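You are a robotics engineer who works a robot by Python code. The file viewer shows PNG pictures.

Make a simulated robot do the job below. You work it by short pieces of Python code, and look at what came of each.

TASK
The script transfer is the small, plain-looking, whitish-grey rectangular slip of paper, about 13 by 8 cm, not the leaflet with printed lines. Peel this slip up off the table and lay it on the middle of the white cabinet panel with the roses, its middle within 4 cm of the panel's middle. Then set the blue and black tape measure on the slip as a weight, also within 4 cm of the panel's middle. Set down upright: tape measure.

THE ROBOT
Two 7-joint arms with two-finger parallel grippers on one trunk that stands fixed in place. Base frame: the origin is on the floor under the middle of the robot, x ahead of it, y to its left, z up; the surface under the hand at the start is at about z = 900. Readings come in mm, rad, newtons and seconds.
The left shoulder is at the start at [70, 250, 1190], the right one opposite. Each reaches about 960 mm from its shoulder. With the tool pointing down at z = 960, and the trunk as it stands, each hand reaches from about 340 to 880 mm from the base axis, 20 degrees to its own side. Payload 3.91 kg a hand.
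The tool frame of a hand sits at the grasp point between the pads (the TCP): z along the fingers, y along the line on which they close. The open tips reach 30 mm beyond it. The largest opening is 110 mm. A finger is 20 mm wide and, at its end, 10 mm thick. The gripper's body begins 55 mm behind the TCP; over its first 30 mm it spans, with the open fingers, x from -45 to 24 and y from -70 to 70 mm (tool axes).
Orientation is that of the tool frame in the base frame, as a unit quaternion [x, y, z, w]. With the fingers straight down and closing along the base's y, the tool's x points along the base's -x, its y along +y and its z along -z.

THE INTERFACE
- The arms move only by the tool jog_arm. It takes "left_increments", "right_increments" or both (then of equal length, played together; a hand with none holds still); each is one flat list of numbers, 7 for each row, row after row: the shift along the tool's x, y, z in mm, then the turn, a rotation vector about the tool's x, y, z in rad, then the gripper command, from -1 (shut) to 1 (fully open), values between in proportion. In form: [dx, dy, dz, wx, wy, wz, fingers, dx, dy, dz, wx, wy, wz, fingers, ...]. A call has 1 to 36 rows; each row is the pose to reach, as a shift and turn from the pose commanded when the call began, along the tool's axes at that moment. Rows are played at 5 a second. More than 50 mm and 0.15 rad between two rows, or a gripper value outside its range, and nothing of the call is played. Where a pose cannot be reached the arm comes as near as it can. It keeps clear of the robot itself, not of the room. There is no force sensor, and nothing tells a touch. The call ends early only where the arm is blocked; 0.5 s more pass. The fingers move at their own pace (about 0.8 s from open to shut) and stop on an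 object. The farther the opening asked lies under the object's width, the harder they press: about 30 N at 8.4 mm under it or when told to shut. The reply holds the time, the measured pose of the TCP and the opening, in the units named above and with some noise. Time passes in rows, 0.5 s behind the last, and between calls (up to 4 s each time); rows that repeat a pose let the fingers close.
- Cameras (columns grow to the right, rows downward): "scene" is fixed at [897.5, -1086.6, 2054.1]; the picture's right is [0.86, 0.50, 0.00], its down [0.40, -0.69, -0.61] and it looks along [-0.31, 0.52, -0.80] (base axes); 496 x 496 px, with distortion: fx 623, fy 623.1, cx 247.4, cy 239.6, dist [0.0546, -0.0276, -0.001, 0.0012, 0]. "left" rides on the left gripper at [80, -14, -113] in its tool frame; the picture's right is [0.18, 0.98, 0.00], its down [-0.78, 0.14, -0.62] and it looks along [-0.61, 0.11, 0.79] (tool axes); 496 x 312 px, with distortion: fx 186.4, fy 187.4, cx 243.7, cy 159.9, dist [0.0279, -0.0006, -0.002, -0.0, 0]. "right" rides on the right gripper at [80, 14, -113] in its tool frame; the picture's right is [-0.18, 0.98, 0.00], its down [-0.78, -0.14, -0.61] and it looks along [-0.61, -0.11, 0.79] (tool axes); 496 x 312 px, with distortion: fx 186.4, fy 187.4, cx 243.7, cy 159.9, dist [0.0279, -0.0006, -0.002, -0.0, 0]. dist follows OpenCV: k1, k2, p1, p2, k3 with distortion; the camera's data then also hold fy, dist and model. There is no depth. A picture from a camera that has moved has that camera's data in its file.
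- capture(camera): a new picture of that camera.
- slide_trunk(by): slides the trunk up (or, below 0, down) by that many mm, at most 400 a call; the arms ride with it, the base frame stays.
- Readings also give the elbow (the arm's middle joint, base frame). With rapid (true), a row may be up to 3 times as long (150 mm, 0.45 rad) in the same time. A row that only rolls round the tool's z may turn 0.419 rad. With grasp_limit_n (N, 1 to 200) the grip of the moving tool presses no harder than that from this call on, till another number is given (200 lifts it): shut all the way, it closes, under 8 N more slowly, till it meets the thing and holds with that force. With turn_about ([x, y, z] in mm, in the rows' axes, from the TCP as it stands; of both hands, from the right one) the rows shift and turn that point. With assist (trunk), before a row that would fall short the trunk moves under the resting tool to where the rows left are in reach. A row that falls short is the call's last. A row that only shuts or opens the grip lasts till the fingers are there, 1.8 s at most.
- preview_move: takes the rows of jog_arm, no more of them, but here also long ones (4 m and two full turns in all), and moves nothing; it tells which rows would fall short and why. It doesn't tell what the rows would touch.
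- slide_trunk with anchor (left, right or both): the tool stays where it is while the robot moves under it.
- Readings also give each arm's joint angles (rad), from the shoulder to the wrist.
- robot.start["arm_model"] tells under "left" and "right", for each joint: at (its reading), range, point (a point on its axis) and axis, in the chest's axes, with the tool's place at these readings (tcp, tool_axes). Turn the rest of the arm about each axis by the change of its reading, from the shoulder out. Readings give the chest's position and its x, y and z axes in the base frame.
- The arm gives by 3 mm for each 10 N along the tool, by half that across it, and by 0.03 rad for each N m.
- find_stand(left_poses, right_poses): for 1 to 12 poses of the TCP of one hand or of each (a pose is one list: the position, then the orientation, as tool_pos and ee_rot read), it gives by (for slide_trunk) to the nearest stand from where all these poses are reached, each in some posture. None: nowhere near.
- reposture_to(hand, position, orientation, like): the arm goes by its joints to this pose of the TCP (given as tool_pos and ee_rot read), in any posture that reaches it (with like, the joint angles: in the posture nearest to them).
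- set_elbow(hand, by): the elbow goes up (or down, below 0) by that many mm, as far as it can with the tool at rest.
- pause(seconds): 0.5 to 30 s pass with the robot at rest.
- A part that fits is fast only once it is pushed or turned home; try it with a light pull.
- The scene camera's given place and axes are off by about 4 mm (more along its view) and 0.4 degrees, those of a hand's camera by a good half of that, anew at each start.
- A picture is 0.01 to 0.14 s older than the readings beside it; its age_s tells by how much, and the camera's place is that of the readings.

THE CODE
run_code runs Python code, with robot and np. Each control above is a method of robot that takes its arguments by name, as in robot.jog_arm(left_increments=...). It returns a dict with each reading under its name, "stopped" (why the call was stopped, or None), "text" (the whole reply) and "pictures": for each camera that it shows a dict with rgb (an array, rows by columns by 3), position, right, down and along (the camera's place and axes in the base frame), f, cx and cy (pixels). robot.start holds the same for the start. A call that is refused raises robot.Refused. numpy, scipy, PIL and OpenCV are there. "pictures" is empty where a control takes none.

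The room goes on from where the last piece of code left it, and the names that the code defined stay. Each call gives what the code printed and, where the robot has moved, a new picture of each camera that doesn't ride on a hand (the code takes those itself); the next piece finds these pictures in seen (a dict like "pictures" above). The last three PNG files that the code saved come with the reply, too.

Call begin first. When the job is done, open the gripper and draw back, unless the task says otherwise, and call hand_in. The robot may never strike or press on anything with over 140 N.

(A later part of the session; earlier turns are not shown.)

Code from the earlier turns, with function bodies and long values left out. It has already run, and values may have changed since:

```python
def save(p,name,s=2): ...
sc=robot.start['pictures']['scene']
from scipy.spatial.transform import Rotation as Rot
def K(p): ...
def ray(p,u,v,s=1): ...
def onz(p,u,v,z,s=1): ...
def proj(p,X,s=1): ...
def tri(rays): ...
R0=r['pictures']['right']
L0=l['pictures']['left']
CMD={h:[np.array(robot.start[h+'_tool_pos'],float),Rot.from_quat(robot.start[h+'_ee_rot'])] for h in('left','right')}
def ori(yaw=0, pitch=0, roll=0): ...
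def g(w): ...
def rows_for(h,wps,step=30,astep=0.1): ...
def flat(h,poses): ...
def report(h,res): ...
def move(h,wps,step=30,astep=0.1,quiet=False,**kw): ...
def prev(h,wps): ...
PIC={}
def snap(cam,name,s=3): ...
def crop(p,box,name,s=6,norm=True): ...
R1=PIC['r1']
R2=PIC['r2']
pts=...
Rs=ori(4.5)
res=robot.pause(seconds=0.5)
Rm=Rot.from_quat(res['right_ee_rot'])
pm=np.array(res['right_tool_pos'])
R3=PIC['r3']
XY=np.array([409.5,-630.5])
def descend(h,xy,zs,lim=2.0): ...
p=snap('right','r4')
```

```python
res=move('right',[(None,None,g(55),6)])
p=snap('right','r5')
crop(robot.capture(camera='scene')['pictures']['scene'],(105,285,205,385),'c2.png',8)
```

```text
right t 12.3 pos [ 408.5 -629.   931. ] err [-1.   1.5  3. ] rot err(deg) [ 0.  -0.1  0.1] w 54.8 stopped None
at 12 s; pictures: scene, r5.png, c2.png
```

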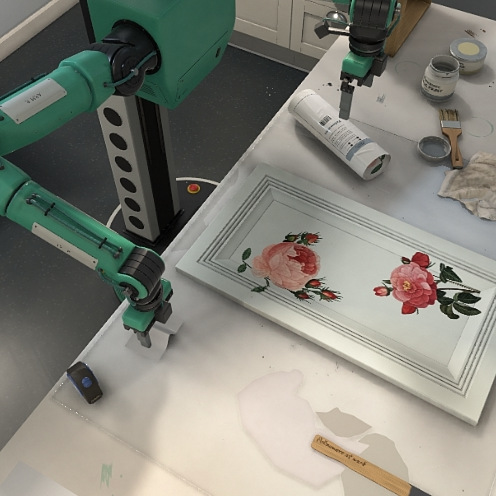

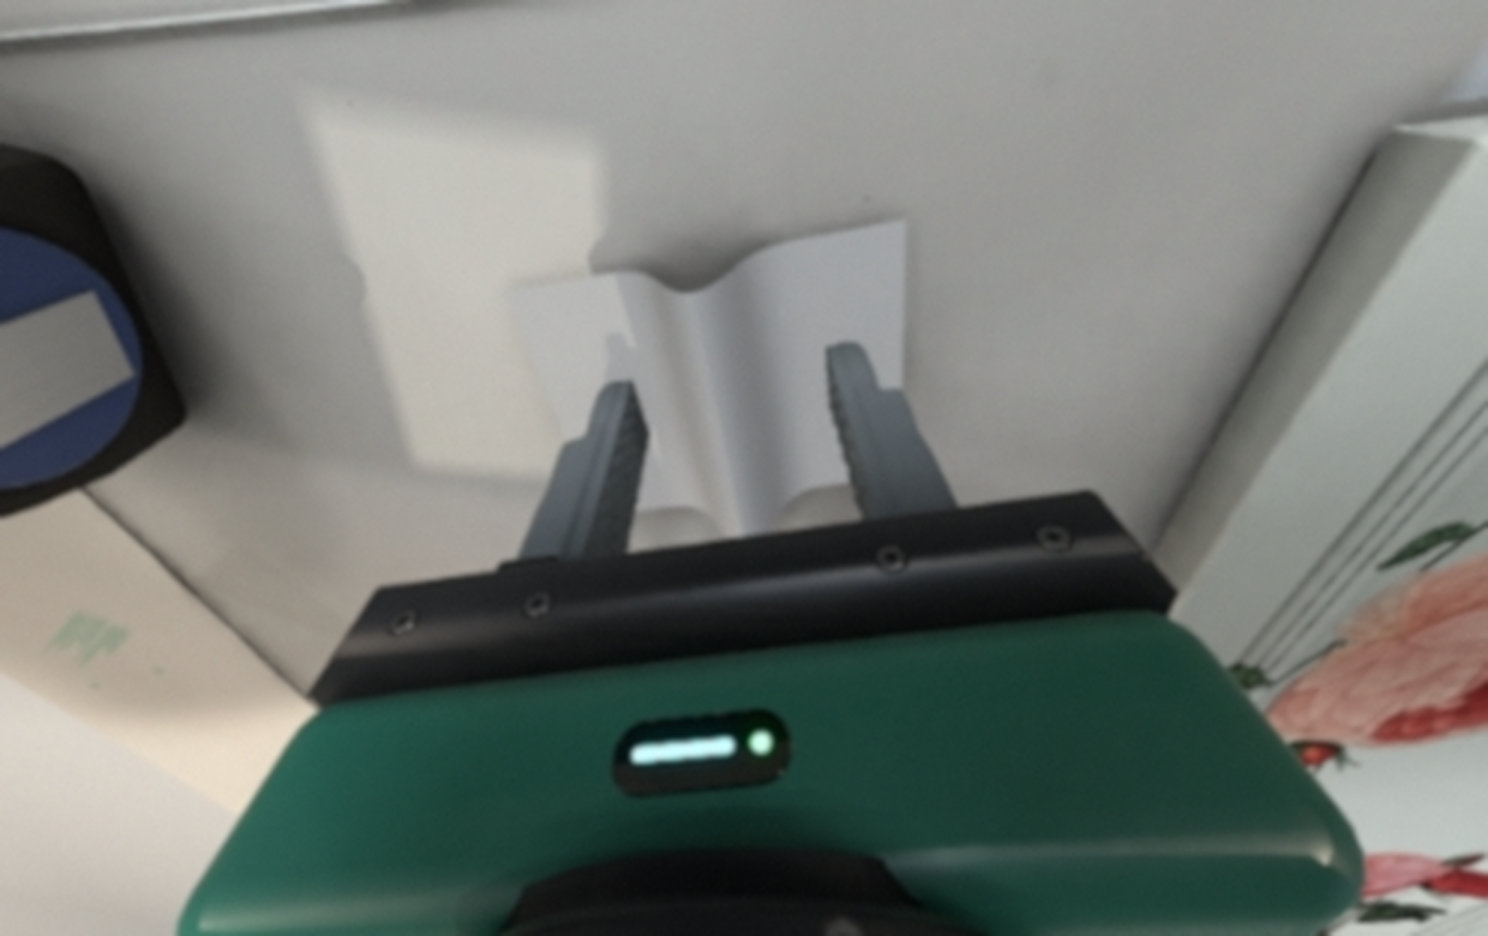

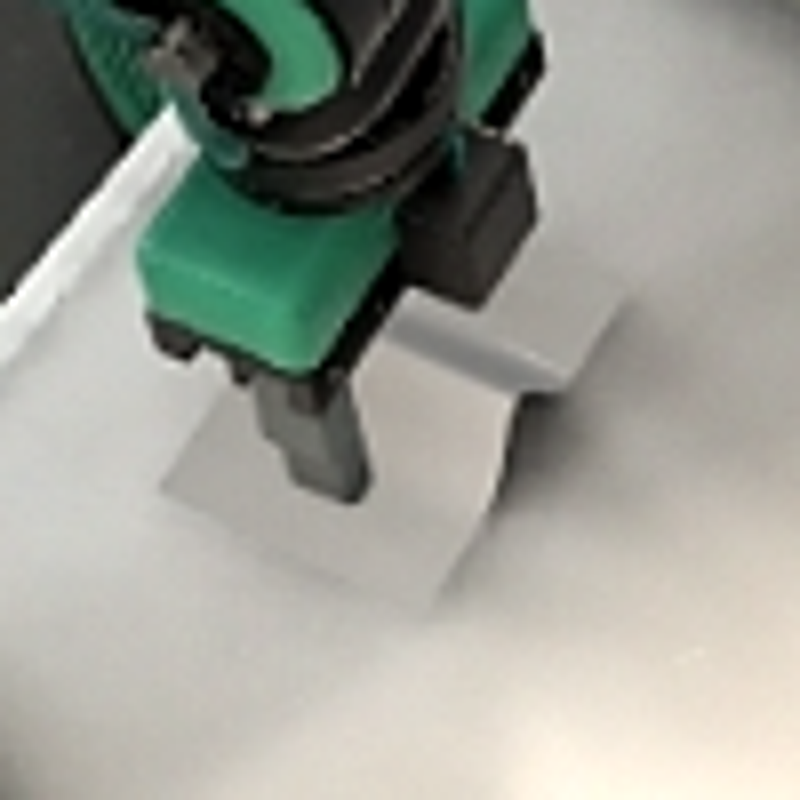

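```python
res=move('right',[(None,None,g(14),10)])
p=snap('right','r6')
crop(robot.capture(camera='scene')['pictures']['scene'],(105,285,205,385),'c2.png',8)
```

```text
right t 15.1 pos [ 408.5 -628.9  931. ] err [-1.   1.6  3. ] rot err(deg) [ 0.  -0.1  0.1] w 14.5 stopped None
at 15 s; pictures: scene, r6.png, c2.png
```

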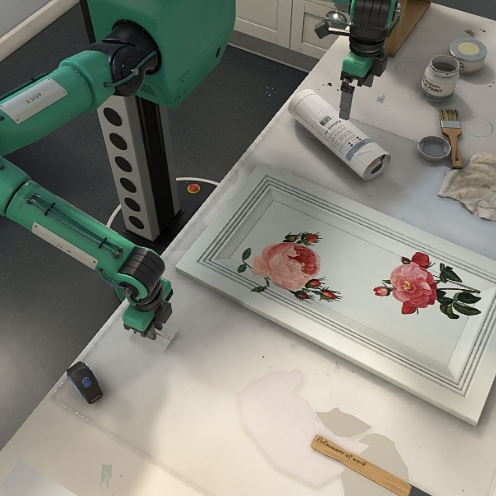

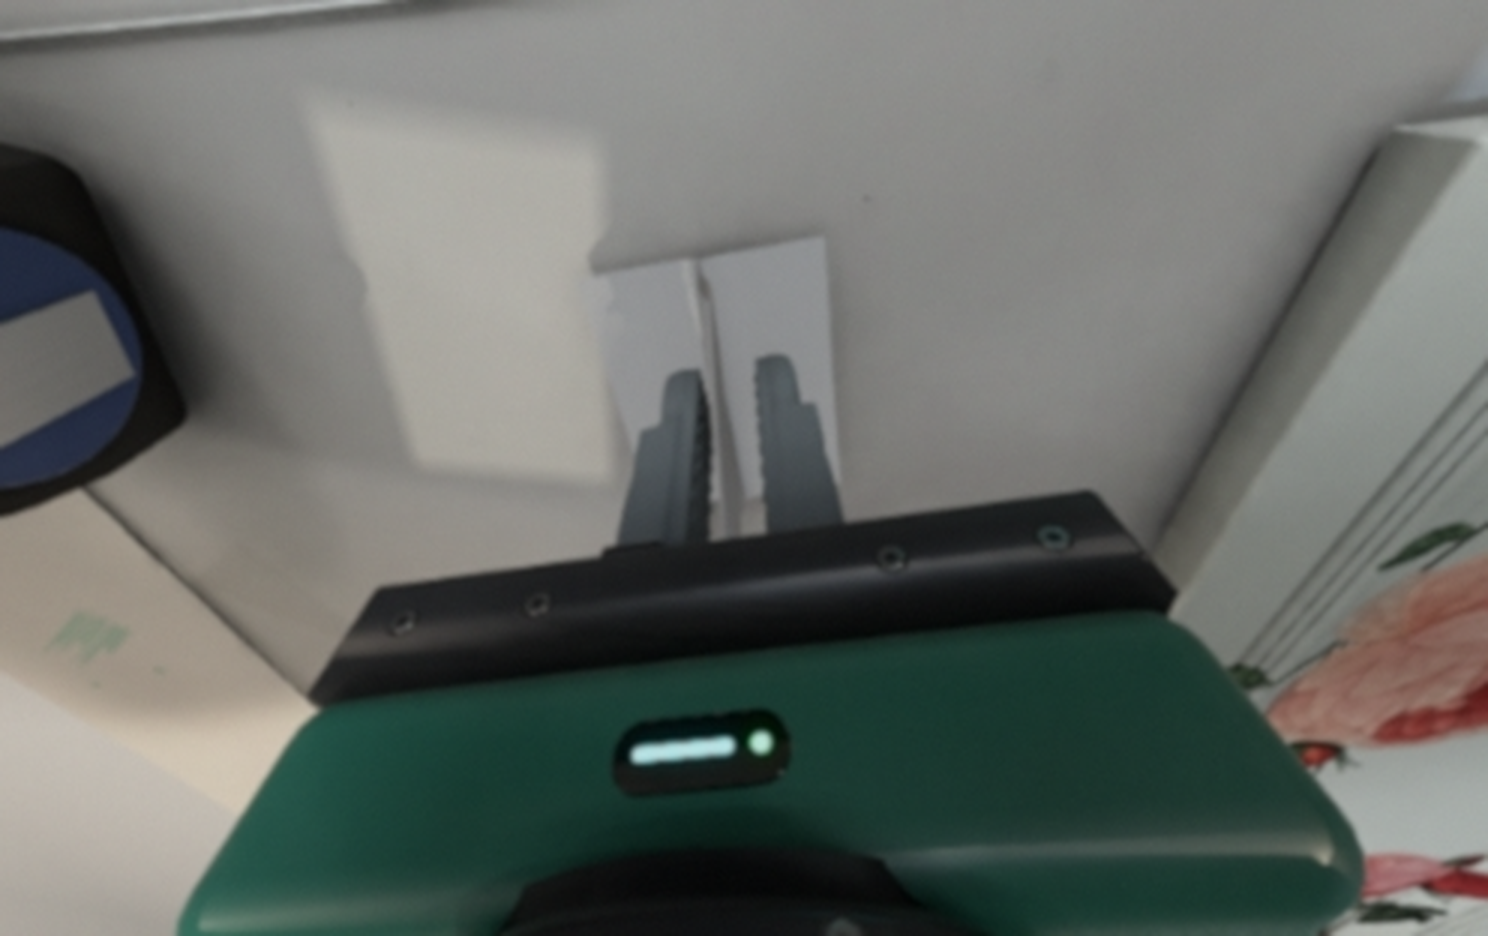

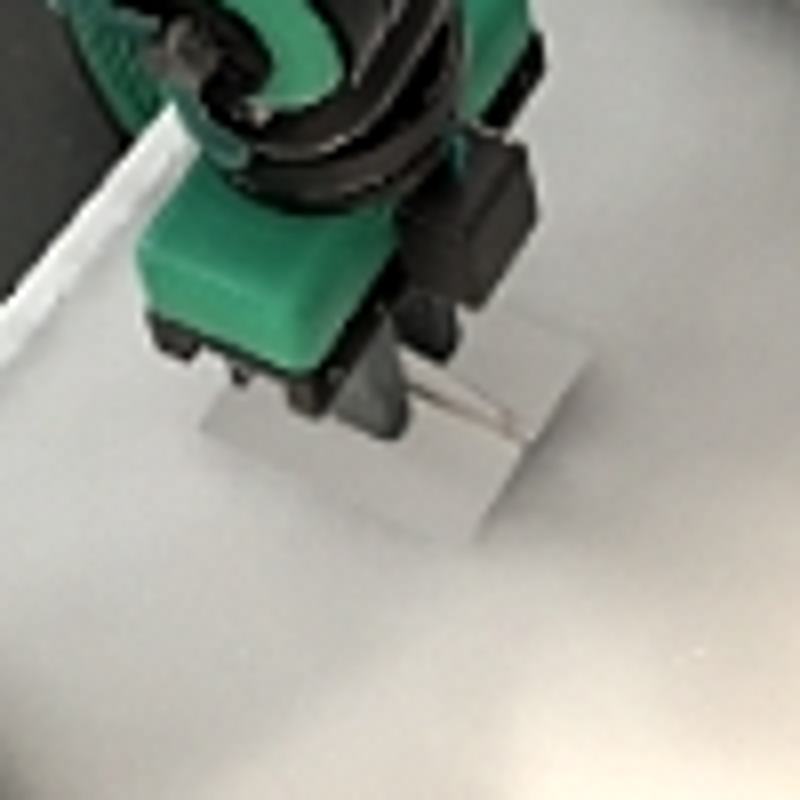

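```python
crop(PIC['r6'],(190,65,300,190),'c1.png',8)
res=move('right',[(None,None,g(6),2)])
p=snap('right','r7')
crop(p,(190,65,300,190),'c3.png',8)
```

```text
right t 15.9 pos [ 409.7 -629.   931.4] err [0.2 1.5 3.4] rot err(deg) [ 0.  -0.1  0.1] w 6.9 stopped None
at 16 s; pictures: scene, c1.png, r7.png, c3.png
```

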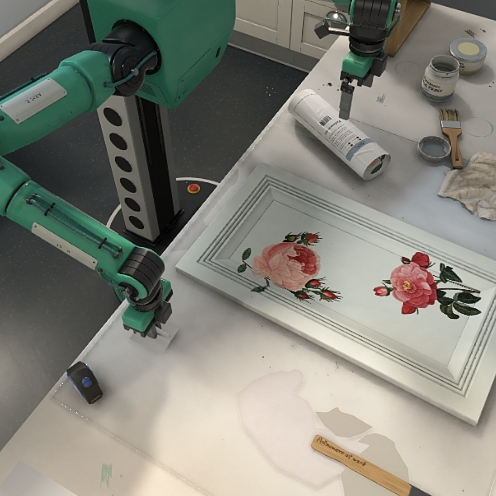

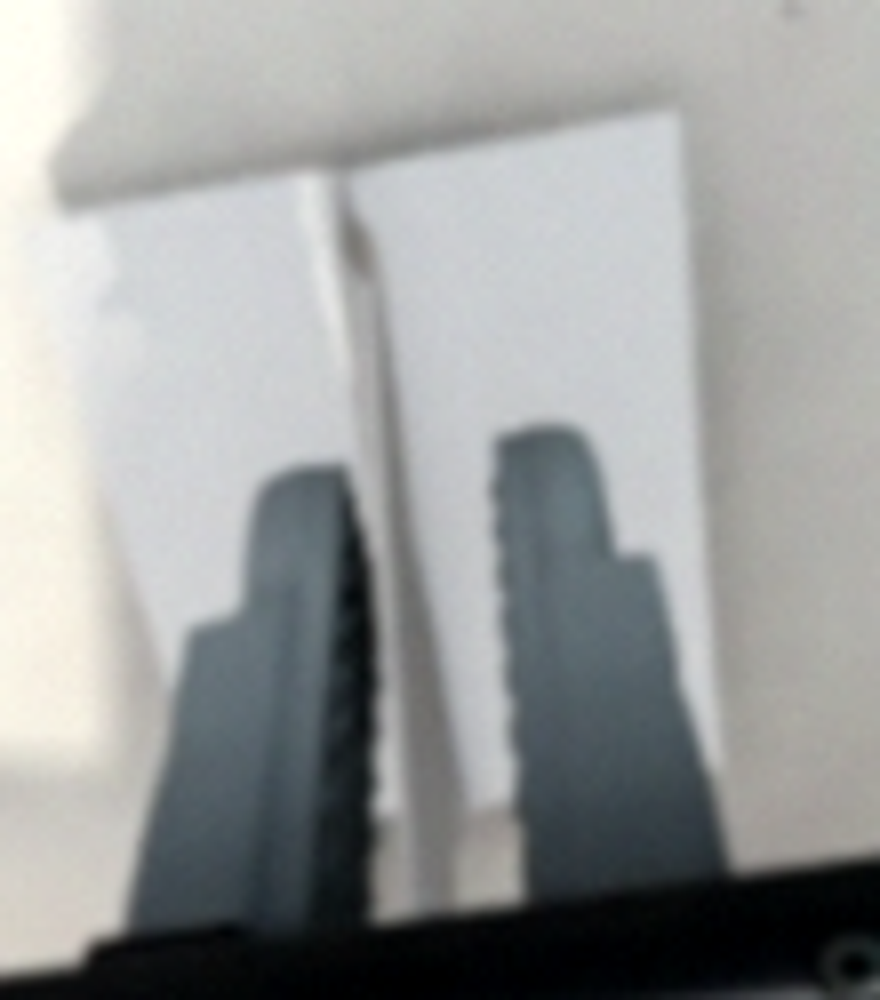

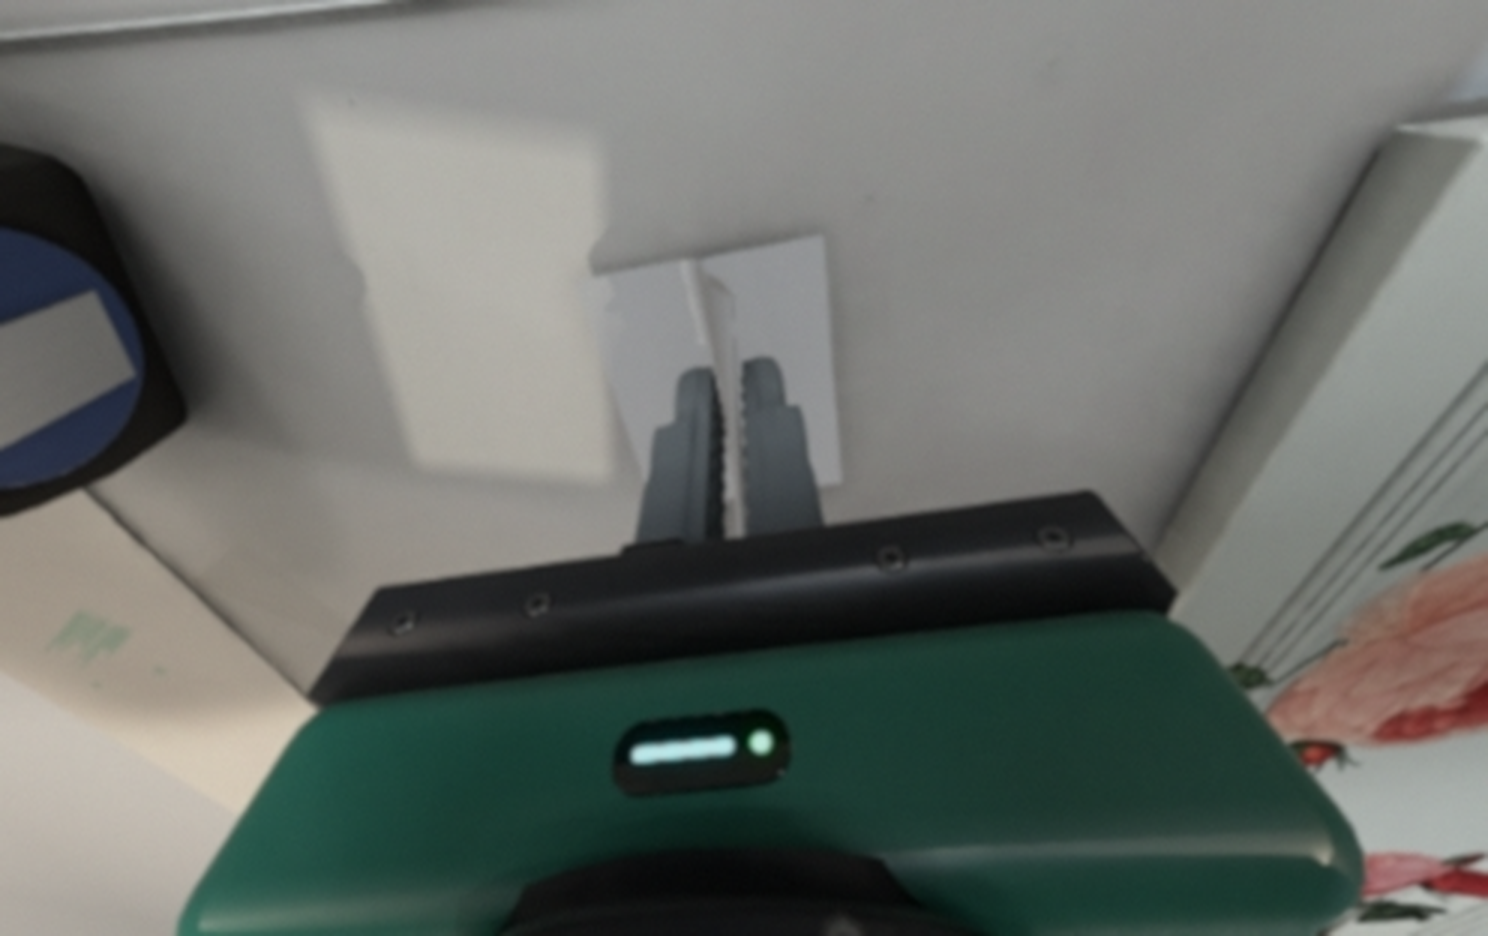

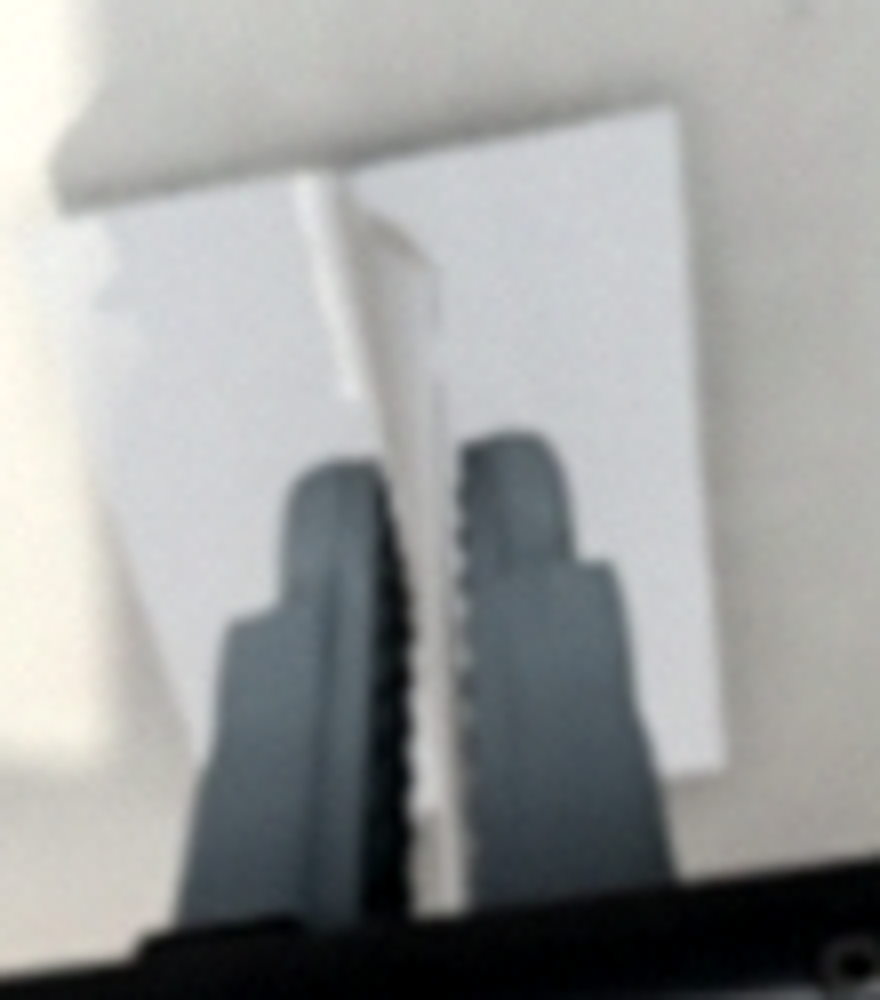

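```python
res=move('right',[(None,None,-1,1),(None,None,-1,4)],grasp_limit_n=12)
p=snap('right','r8'); crop(p,(190,65,300,190),'c1.png',8)
res=move('right',[((*XY,934),None,None,3),((*XY,958),None,None,5)])
p=snap('right','r9')
crop(robot.capture(camera='scene')['pictures']['scene'],(105,275,205,375),'c2.png',8)
```

```text
right t 17.3 pos [ 410.  -628.8  931.4] err [0.5 1.7 3.4] rot err(deg) [ 0.  -0.1  0.1] w 1.8 stopped None
right t 19.2 pos [ 409.4 -628.1  958.9] err [-0.1  2.4  0.9] rot err(deg) [ 0.1 -0.1  0.1] w 1.8 stopped None
at 19 s; pictures: scene, c1.png, r9.png, c2.png
```

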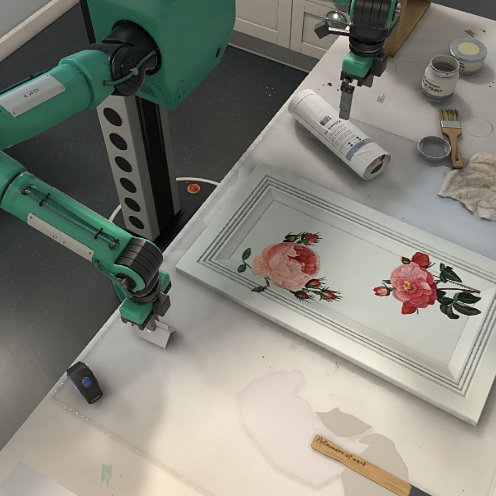

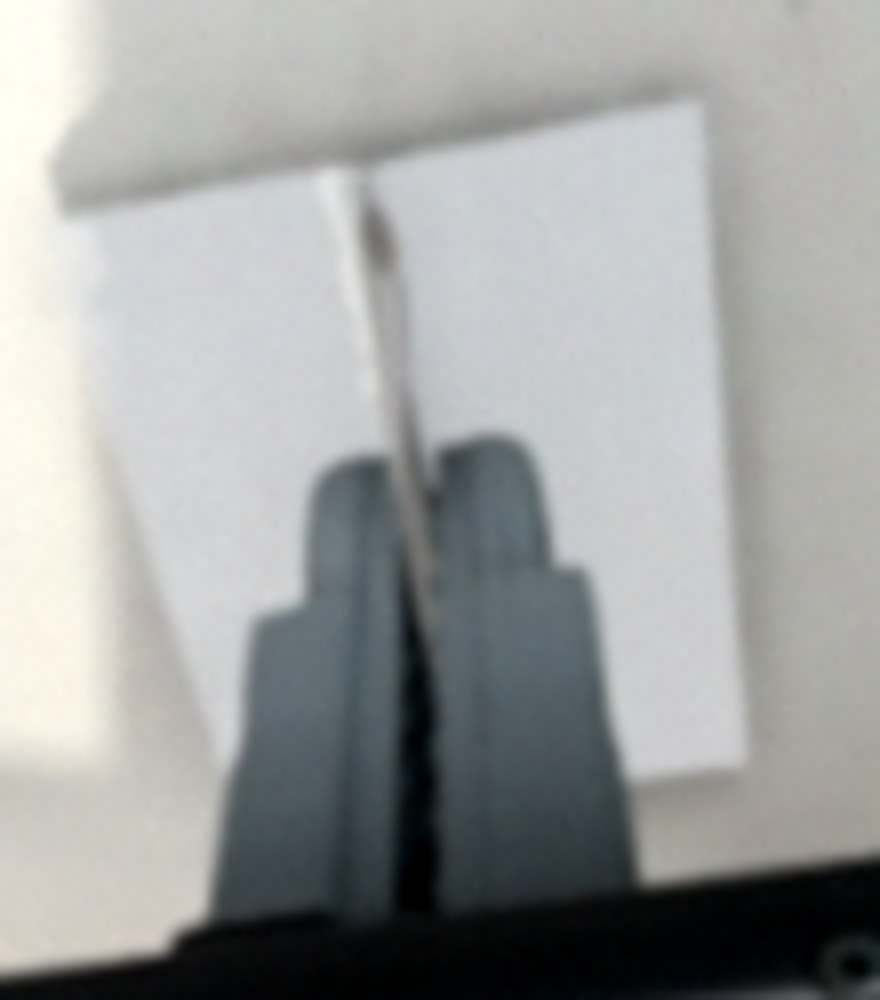

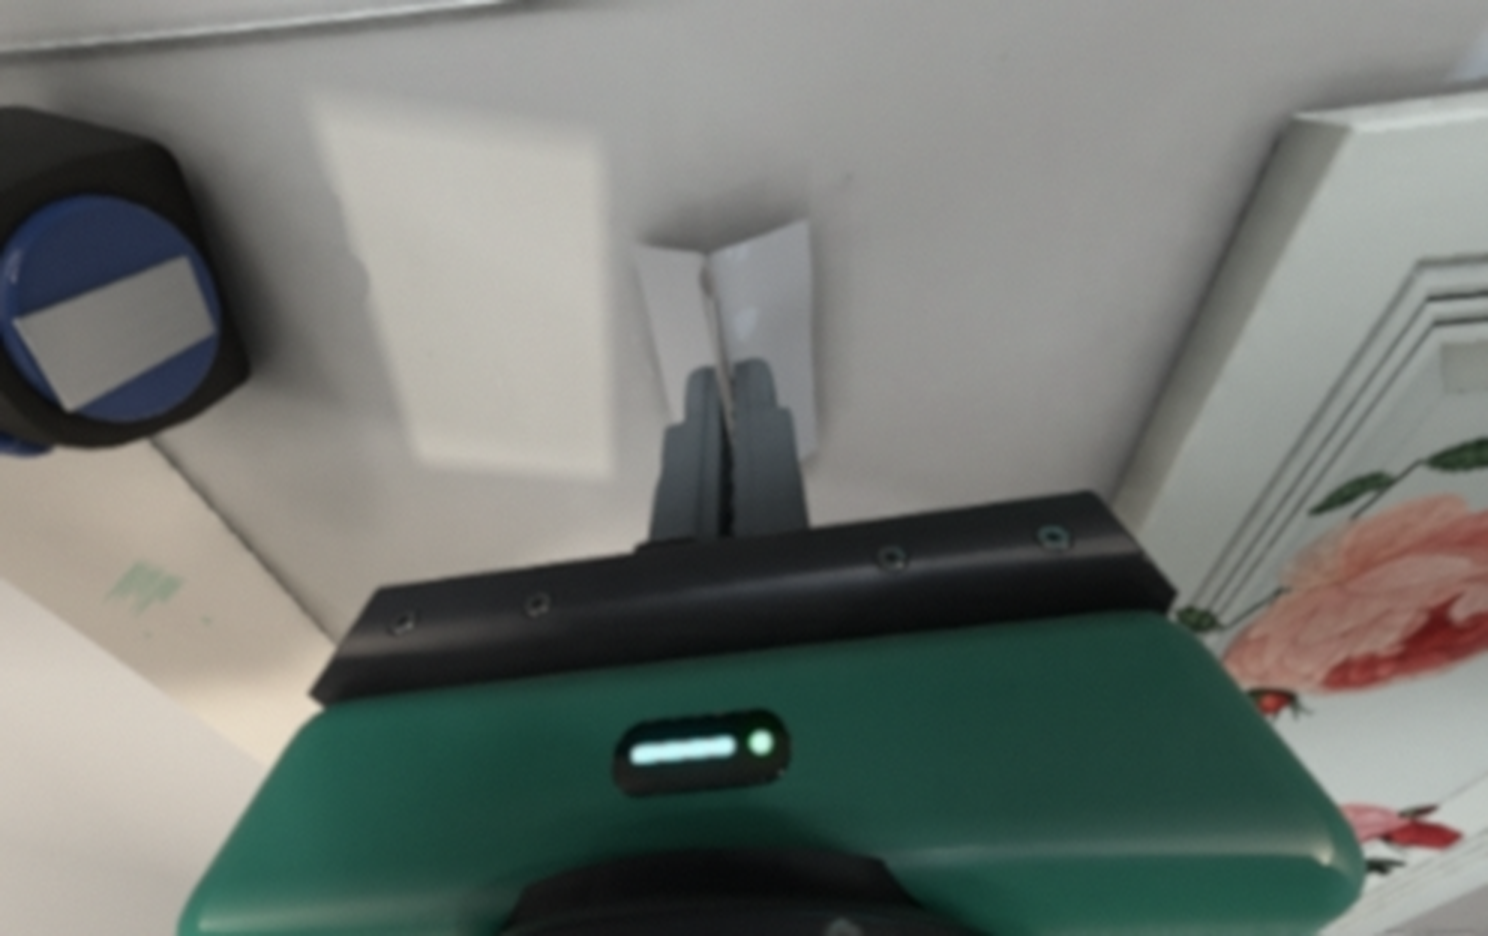

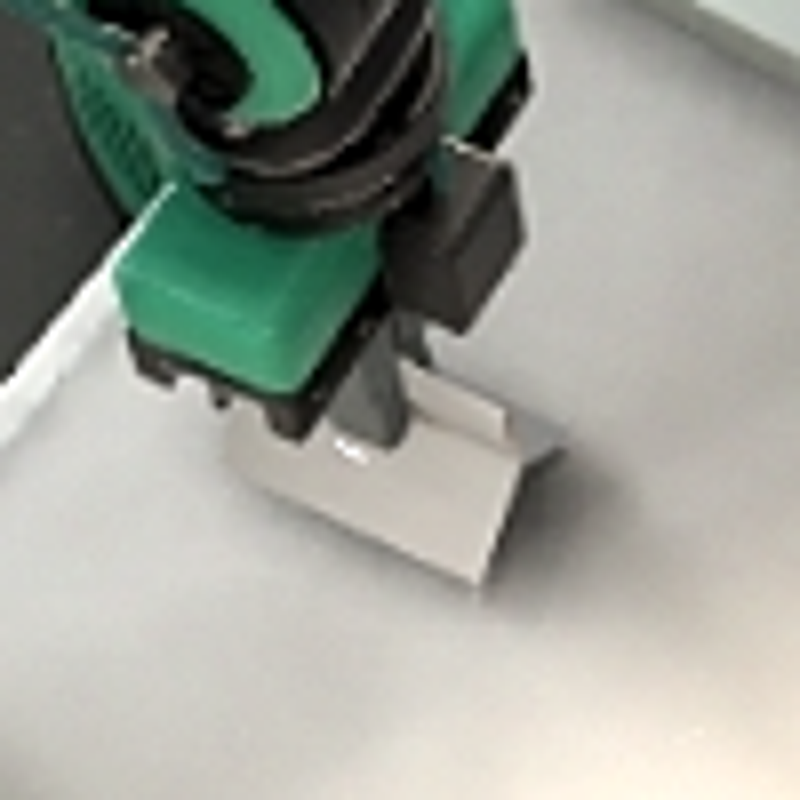

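```python
res=move('right',[((*XY,1020),None)],step=10)
p=snap('right','r10')
crop(robot.capture(camera='scene')['pictures']['scene'],(95,255,195,355),'c2.png',8)
prev('right',[((703,-296,1020),ori(0)),((703,-296,935),ori(0))])
```

```text
right t 21.1 pos [ 409.6 -627.9 1020.5] err [0.1 2.6 0.5] rot err(deg) [ 0.1 -0.1  0.1] w 1.8 stopped None
every row is in reach
at 21 s; pictures: scene, r10.png, c2.png
```

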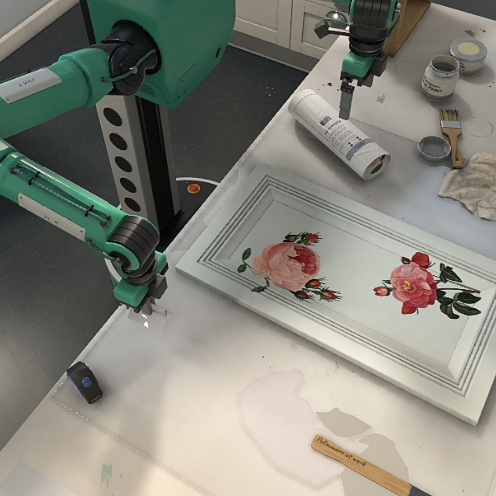

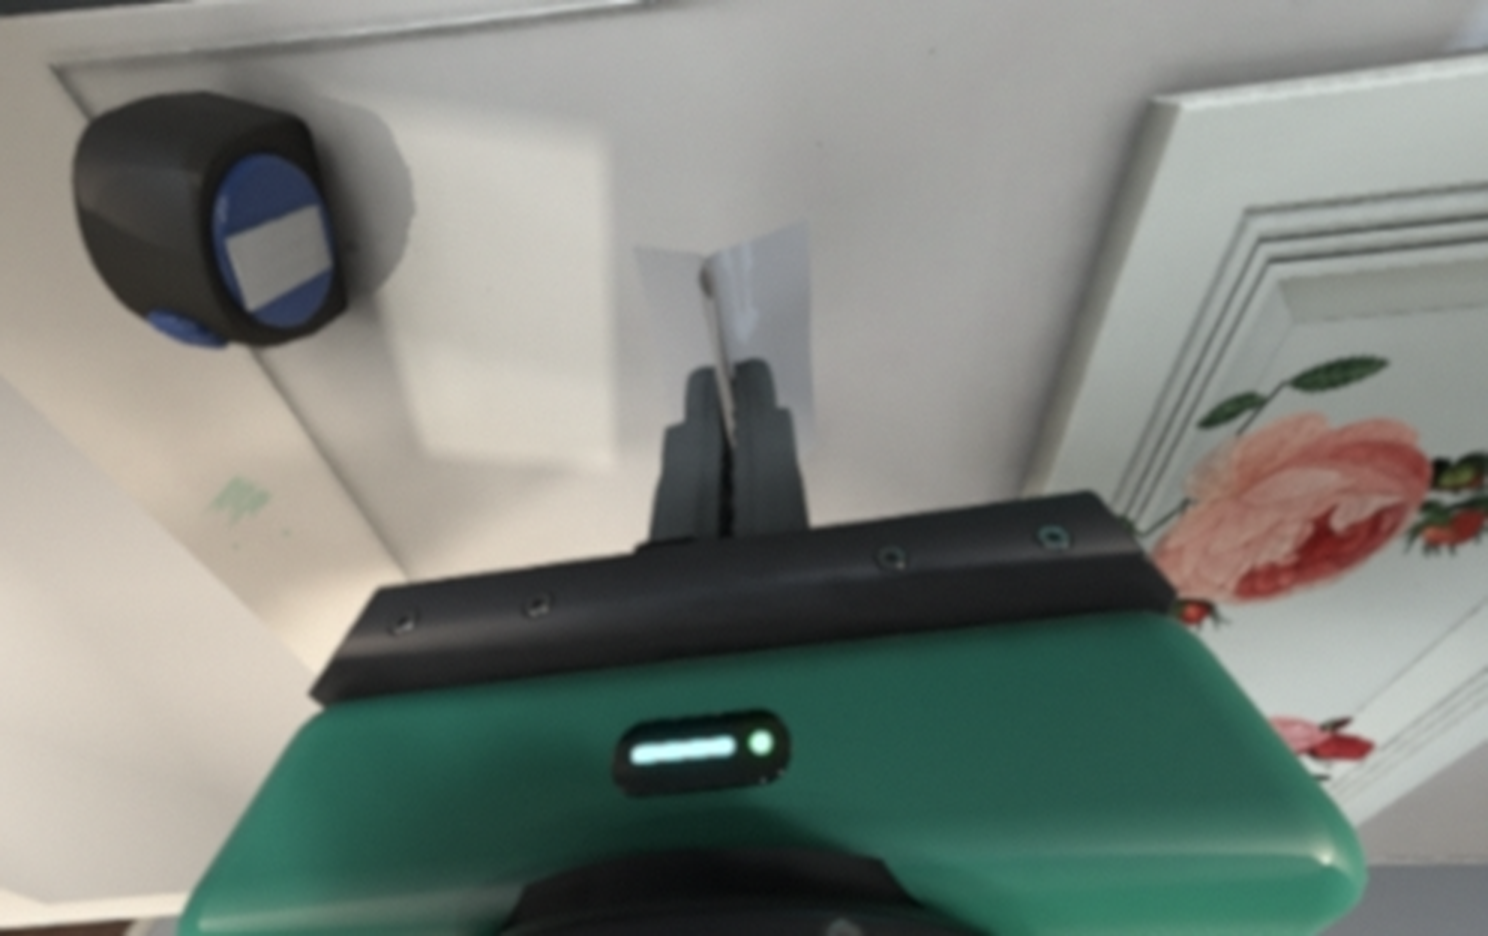

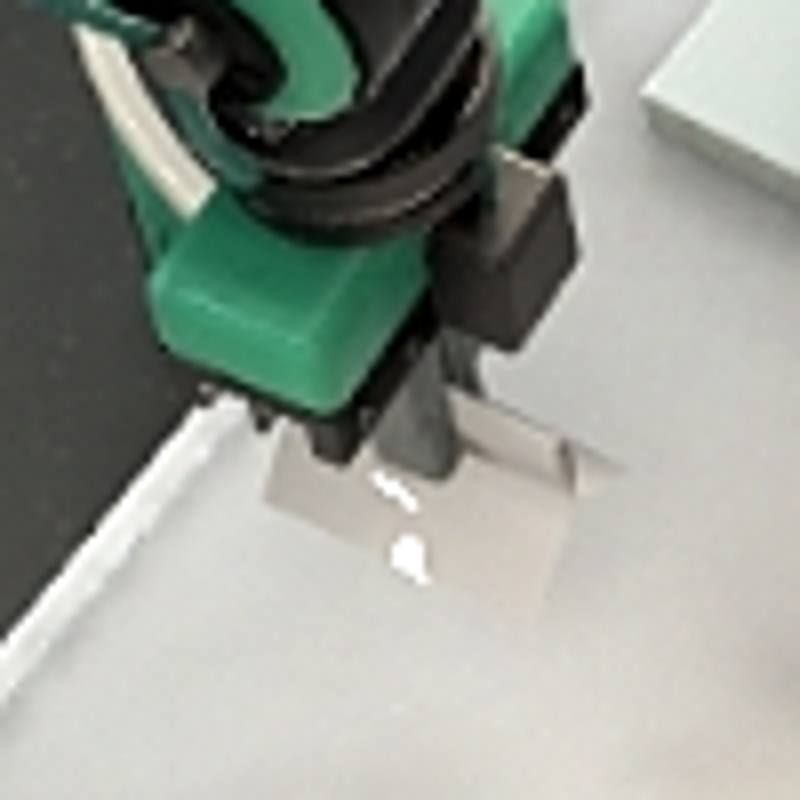

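```python
res=move('right',[((520,-400,1080),ori(0))],step=22)
p=snap('right','r11')
res=move('right',[((703,-296,1020),ori(0))],step=22)
p=snap('right','r12')
p=snap('left','l1')
```

```text
right t 24.6 pos [ 518.2 -397.2 1082.5] err [-1.8  2.8  2.5] rot err(deg) [ 0.1 -0.2  0.3] w 1.8 stopped None
right t 27.1 pos [ 702.1 -292.7 1021.3] err [-0.9  3.3  1.3] rot err(deg) [ 0.1 -0.   0.3] w 1.8 stopped None
at 27 s; pictures: scene, r11.png, r12.png, l1.png
```

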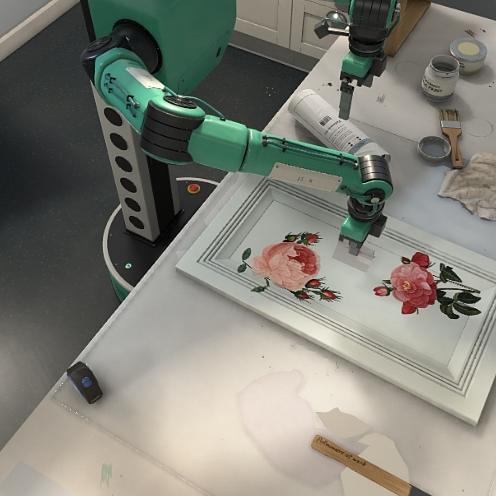

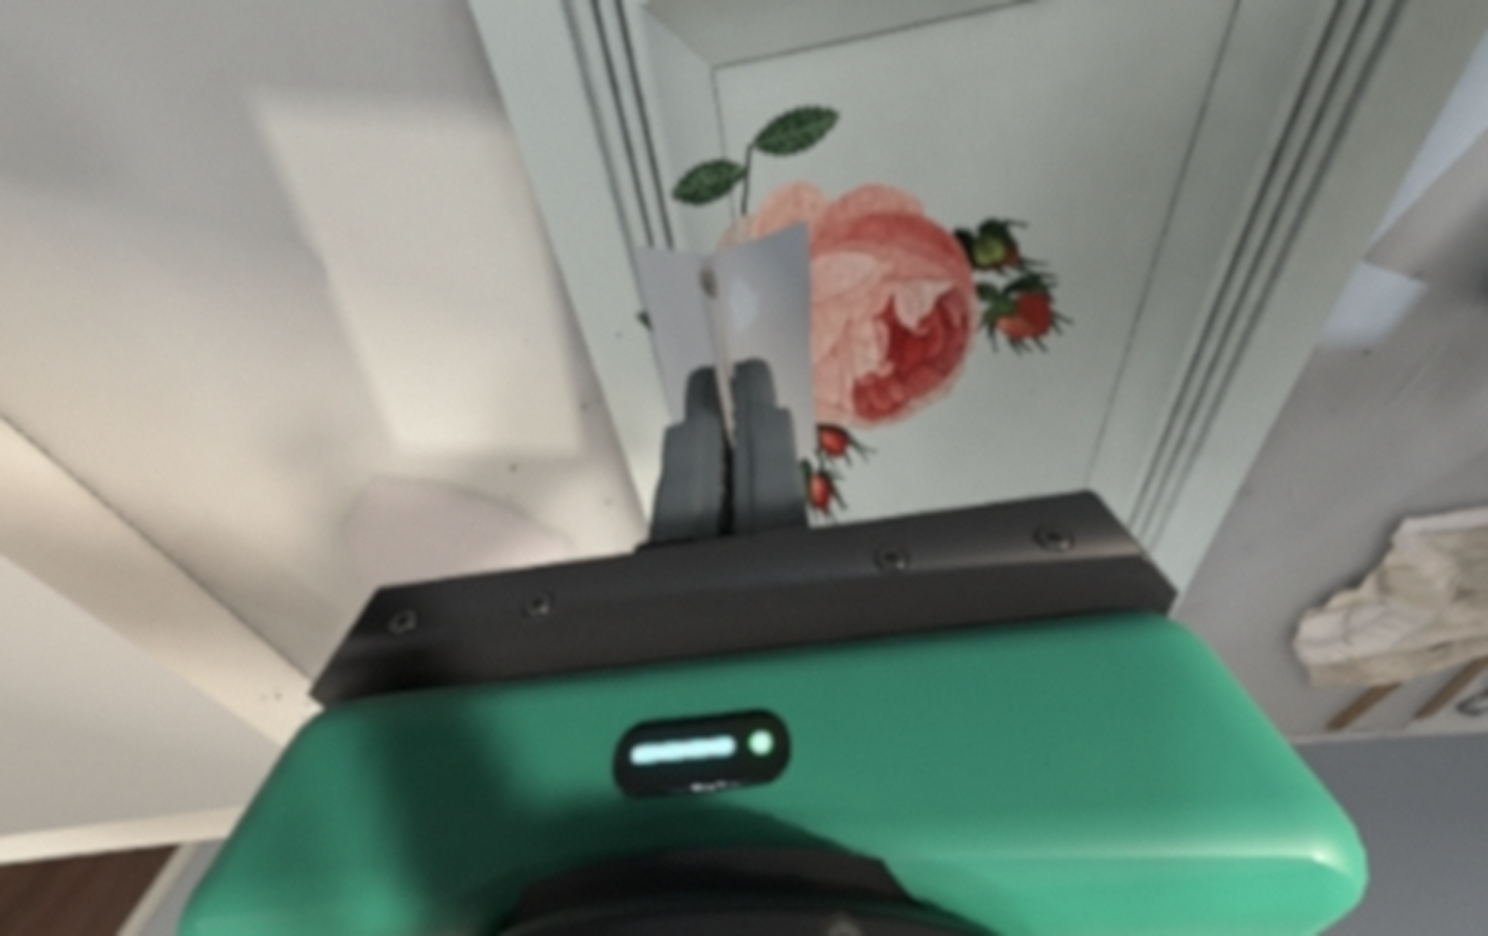

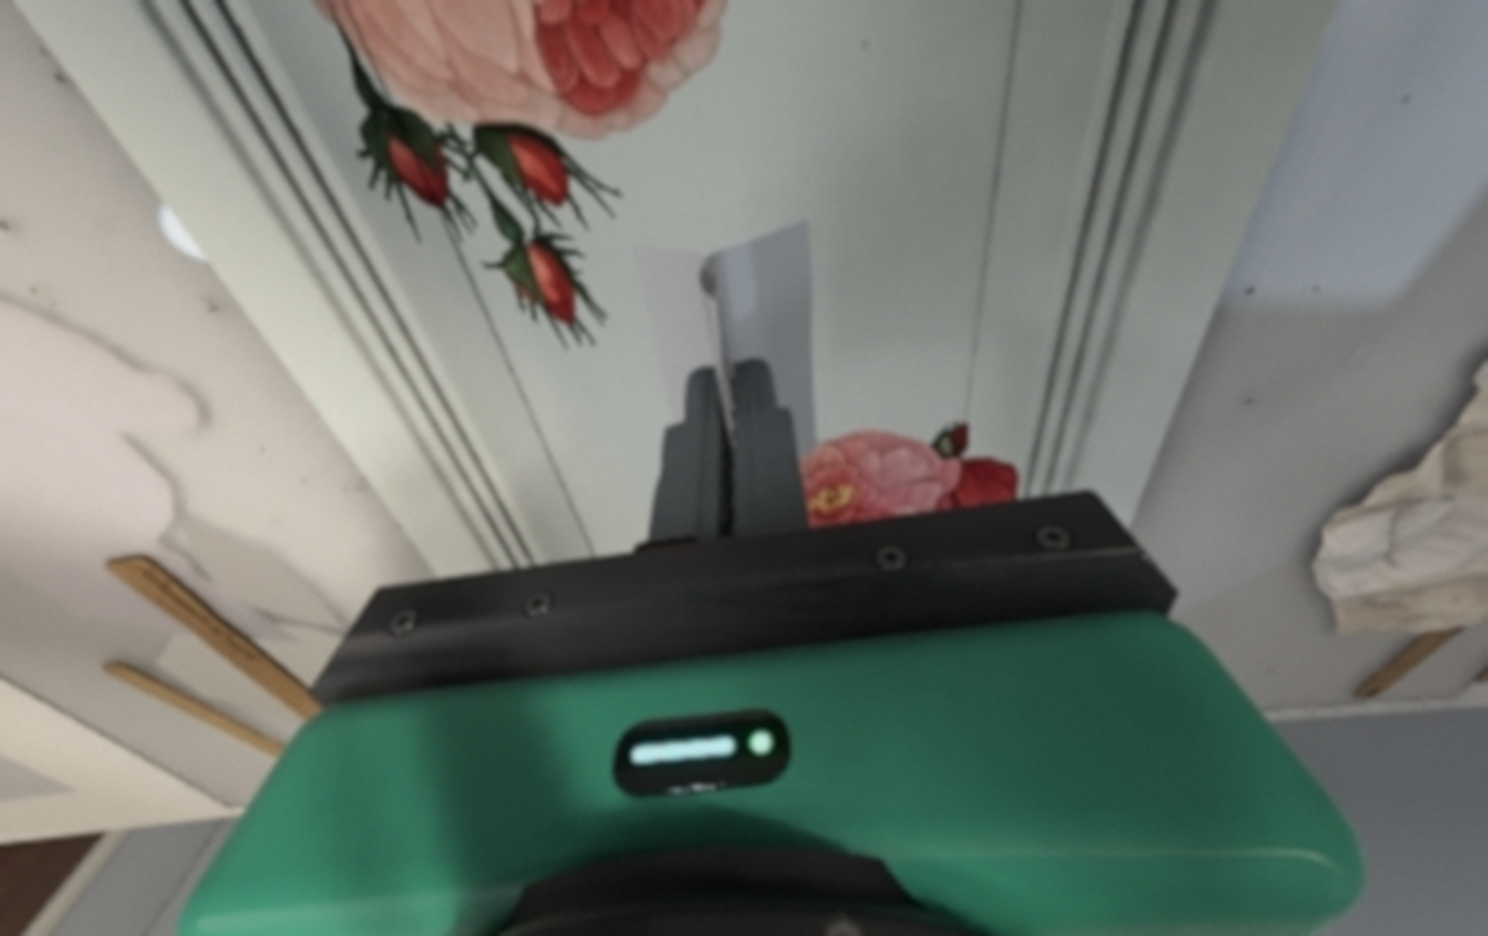

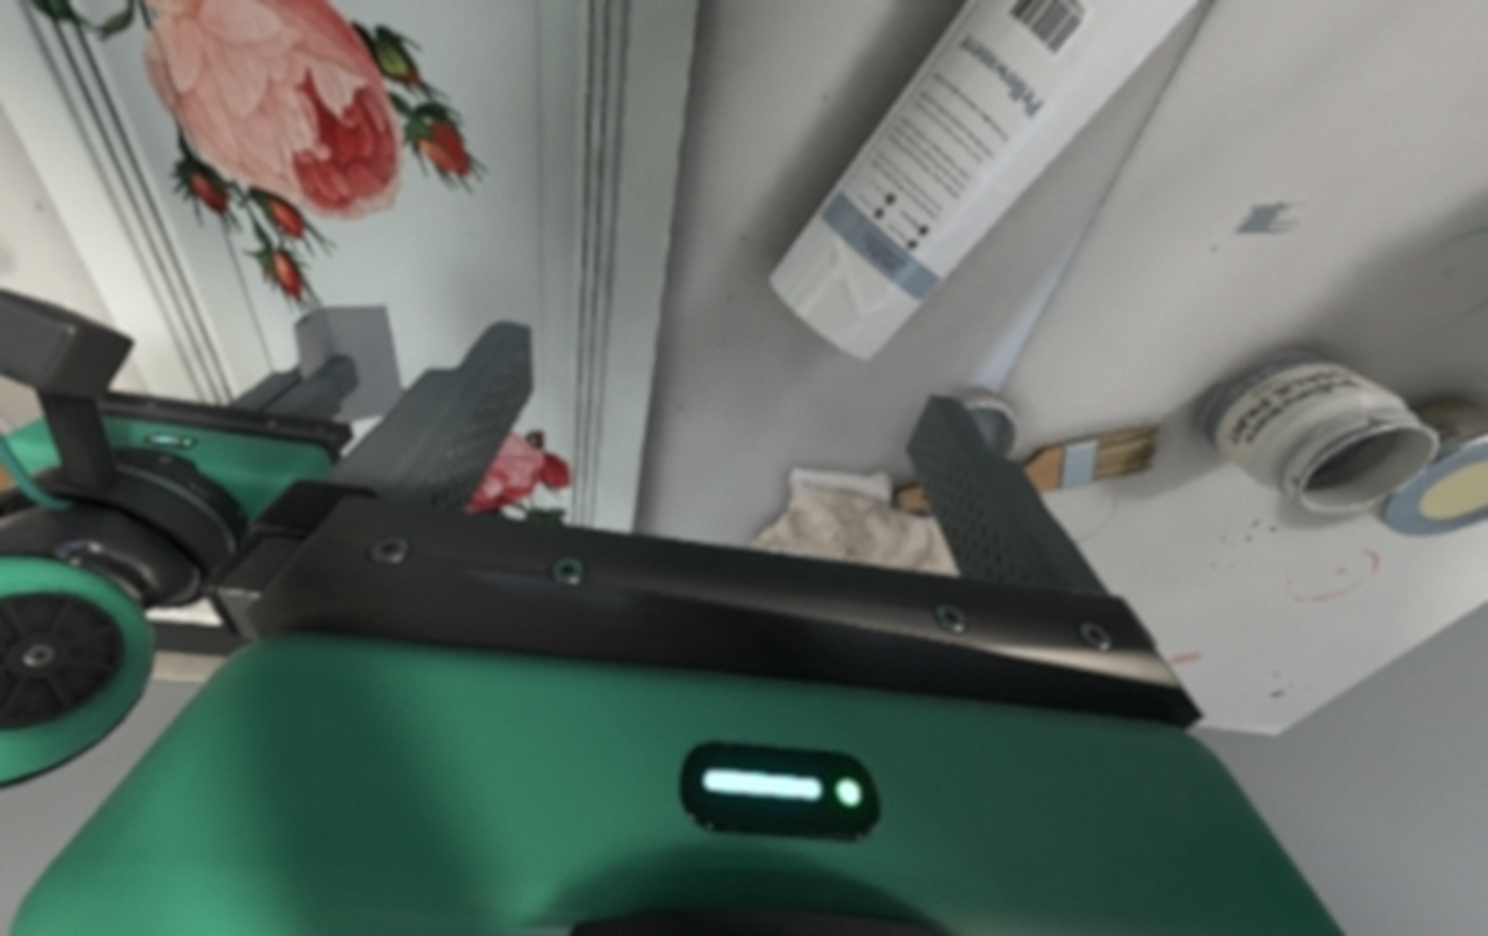

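```python
R11=PIC['r11'];R12=PIC['r12']
pts={'bud1':[(R12,572,323),(L0,297,297),(R11,828,511)],'bud2':[(R12,562,203),(R11,846,452),(L0,301,235)],'fieldcorner':[(R11,713,68),(R0,947,151)],
'yellow':[(R12,830,497),(sc,1219,857)],'leaf':[(R11,838,110),(R0,1026,178),(R2,1483,326)]}
for k,v in pts.items(): print(k,tri([ray(p,a,b,3) for p,a,b in v]))
for z in (908,912):
    print(z,[onz(R12,*uv,z,3) for uv in [(447,220),(594,553),(1018,5),(968,410)]])
    print('scene',[onz(sc,*uv,z,3) for uv in [(820,600),(690,775),(1340,1097),(1008,890),(1219,857)]], onz(R12,572,323,z,3),onz(R12,830,497,z,3))
z=921
print([onz(R12,*uv,z,3) for uv in [(18,0),(430,580),(1337,0),(1135,525)]])
print([onz(sc,*uv,z,3) for uv in [(527,800),(783,487),(1432,1266)]])
```

```text
bud1 (array([ 698.9, -361.9,  907.1]), [3.1, 2.6, 2.6])
bud2 (array([ 654.4, -348.5,  904.4]), [3.8, 4.1, 2.6])
fieldcorner (array([ 446.4, -391.8,  901.3]), [0.2, 0.2])
yellow (array([ 819.1, -260.8,  901.8]), [1.2, 1.2])
leaf (array([ 470.9, -341.3,  900.7]), [0.7, 0.3, 0.3])
908 [array([ 656.1, -392.1,  908. ]), array([ 832.6, -395.5,  908. ]), array([ 631.3, -191.9,  908. ]), array([ 773.7, -194. ,  908. ])]
scene [array([ 449.2, -195.9,  908. ]), array([ 448.8, -398. ,  908. ]), array([ 957.8, -404.8,  908. ]), array([ 699.3, -369.5,  908. ]), array([ 819. , -266.5,  908. ])] [ 701.4 -360.4  908. ] [ 814.9 -260.4  908. ]
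912 [array([ 655.5, -390.1,  912. ]), array([ 828.9, -393.4,  912. ]), array([ 631.1, -193.4,  912. ]), array([ 771. , -195.5,  912. ])]
scene [array([ 450.8, -199. ,  912. ]), array([ 450.3, -400.4,  912. ]), array([ 957.6, -407.2,  912. ]), array([ 699.9, -372. ,  912. ]), array([ 819.3, -269.4,  912. ])] [ 700. -359.  912.] [ 811.4 -260.8  912. ]
[array([ 583.7, -474.3,  921. ]), array([ 824.5, -484.7,  921. ]), array([ 647.3, -109.8,  921. ]), array([ 849.6, -110.7,  921. ])]
[array([ 361.8, -485.8,  921. ]), array([ 366.8, -111.8,  921. ]), array([1043.4, -493.2,  921. ])]
at 27 s; pictures: none, as the robot has not moved
```

```python
PM=np.array([703.,-294.])
XY=np.array([704,-297.])
res=move('right',[((*XY,975),None)],step=10)
res=move('right',[((*XY,950),None)],step=4)
p=snap('right','r13')
crop(robot.capture(camera='scene')['pictures']['scene'],(295,220,395,320),'c2.png',8)
```

```text
right t 28.7 pos [ 701.5 -294.9 1004. ] err [-2.5  2.1 29. ] rot err(deg) [ 0.1 -0.1  0.2] w 1.8 stopped None
right t 29.4 pos [ 699.7 -295.8  996.9] err [-4.3  1.2 46.9] rot err(deg) [ 0.  -0.1  0.2] w 1.8 stopped None
at 29 s; pictures: scene, r13.png, c2.png
```

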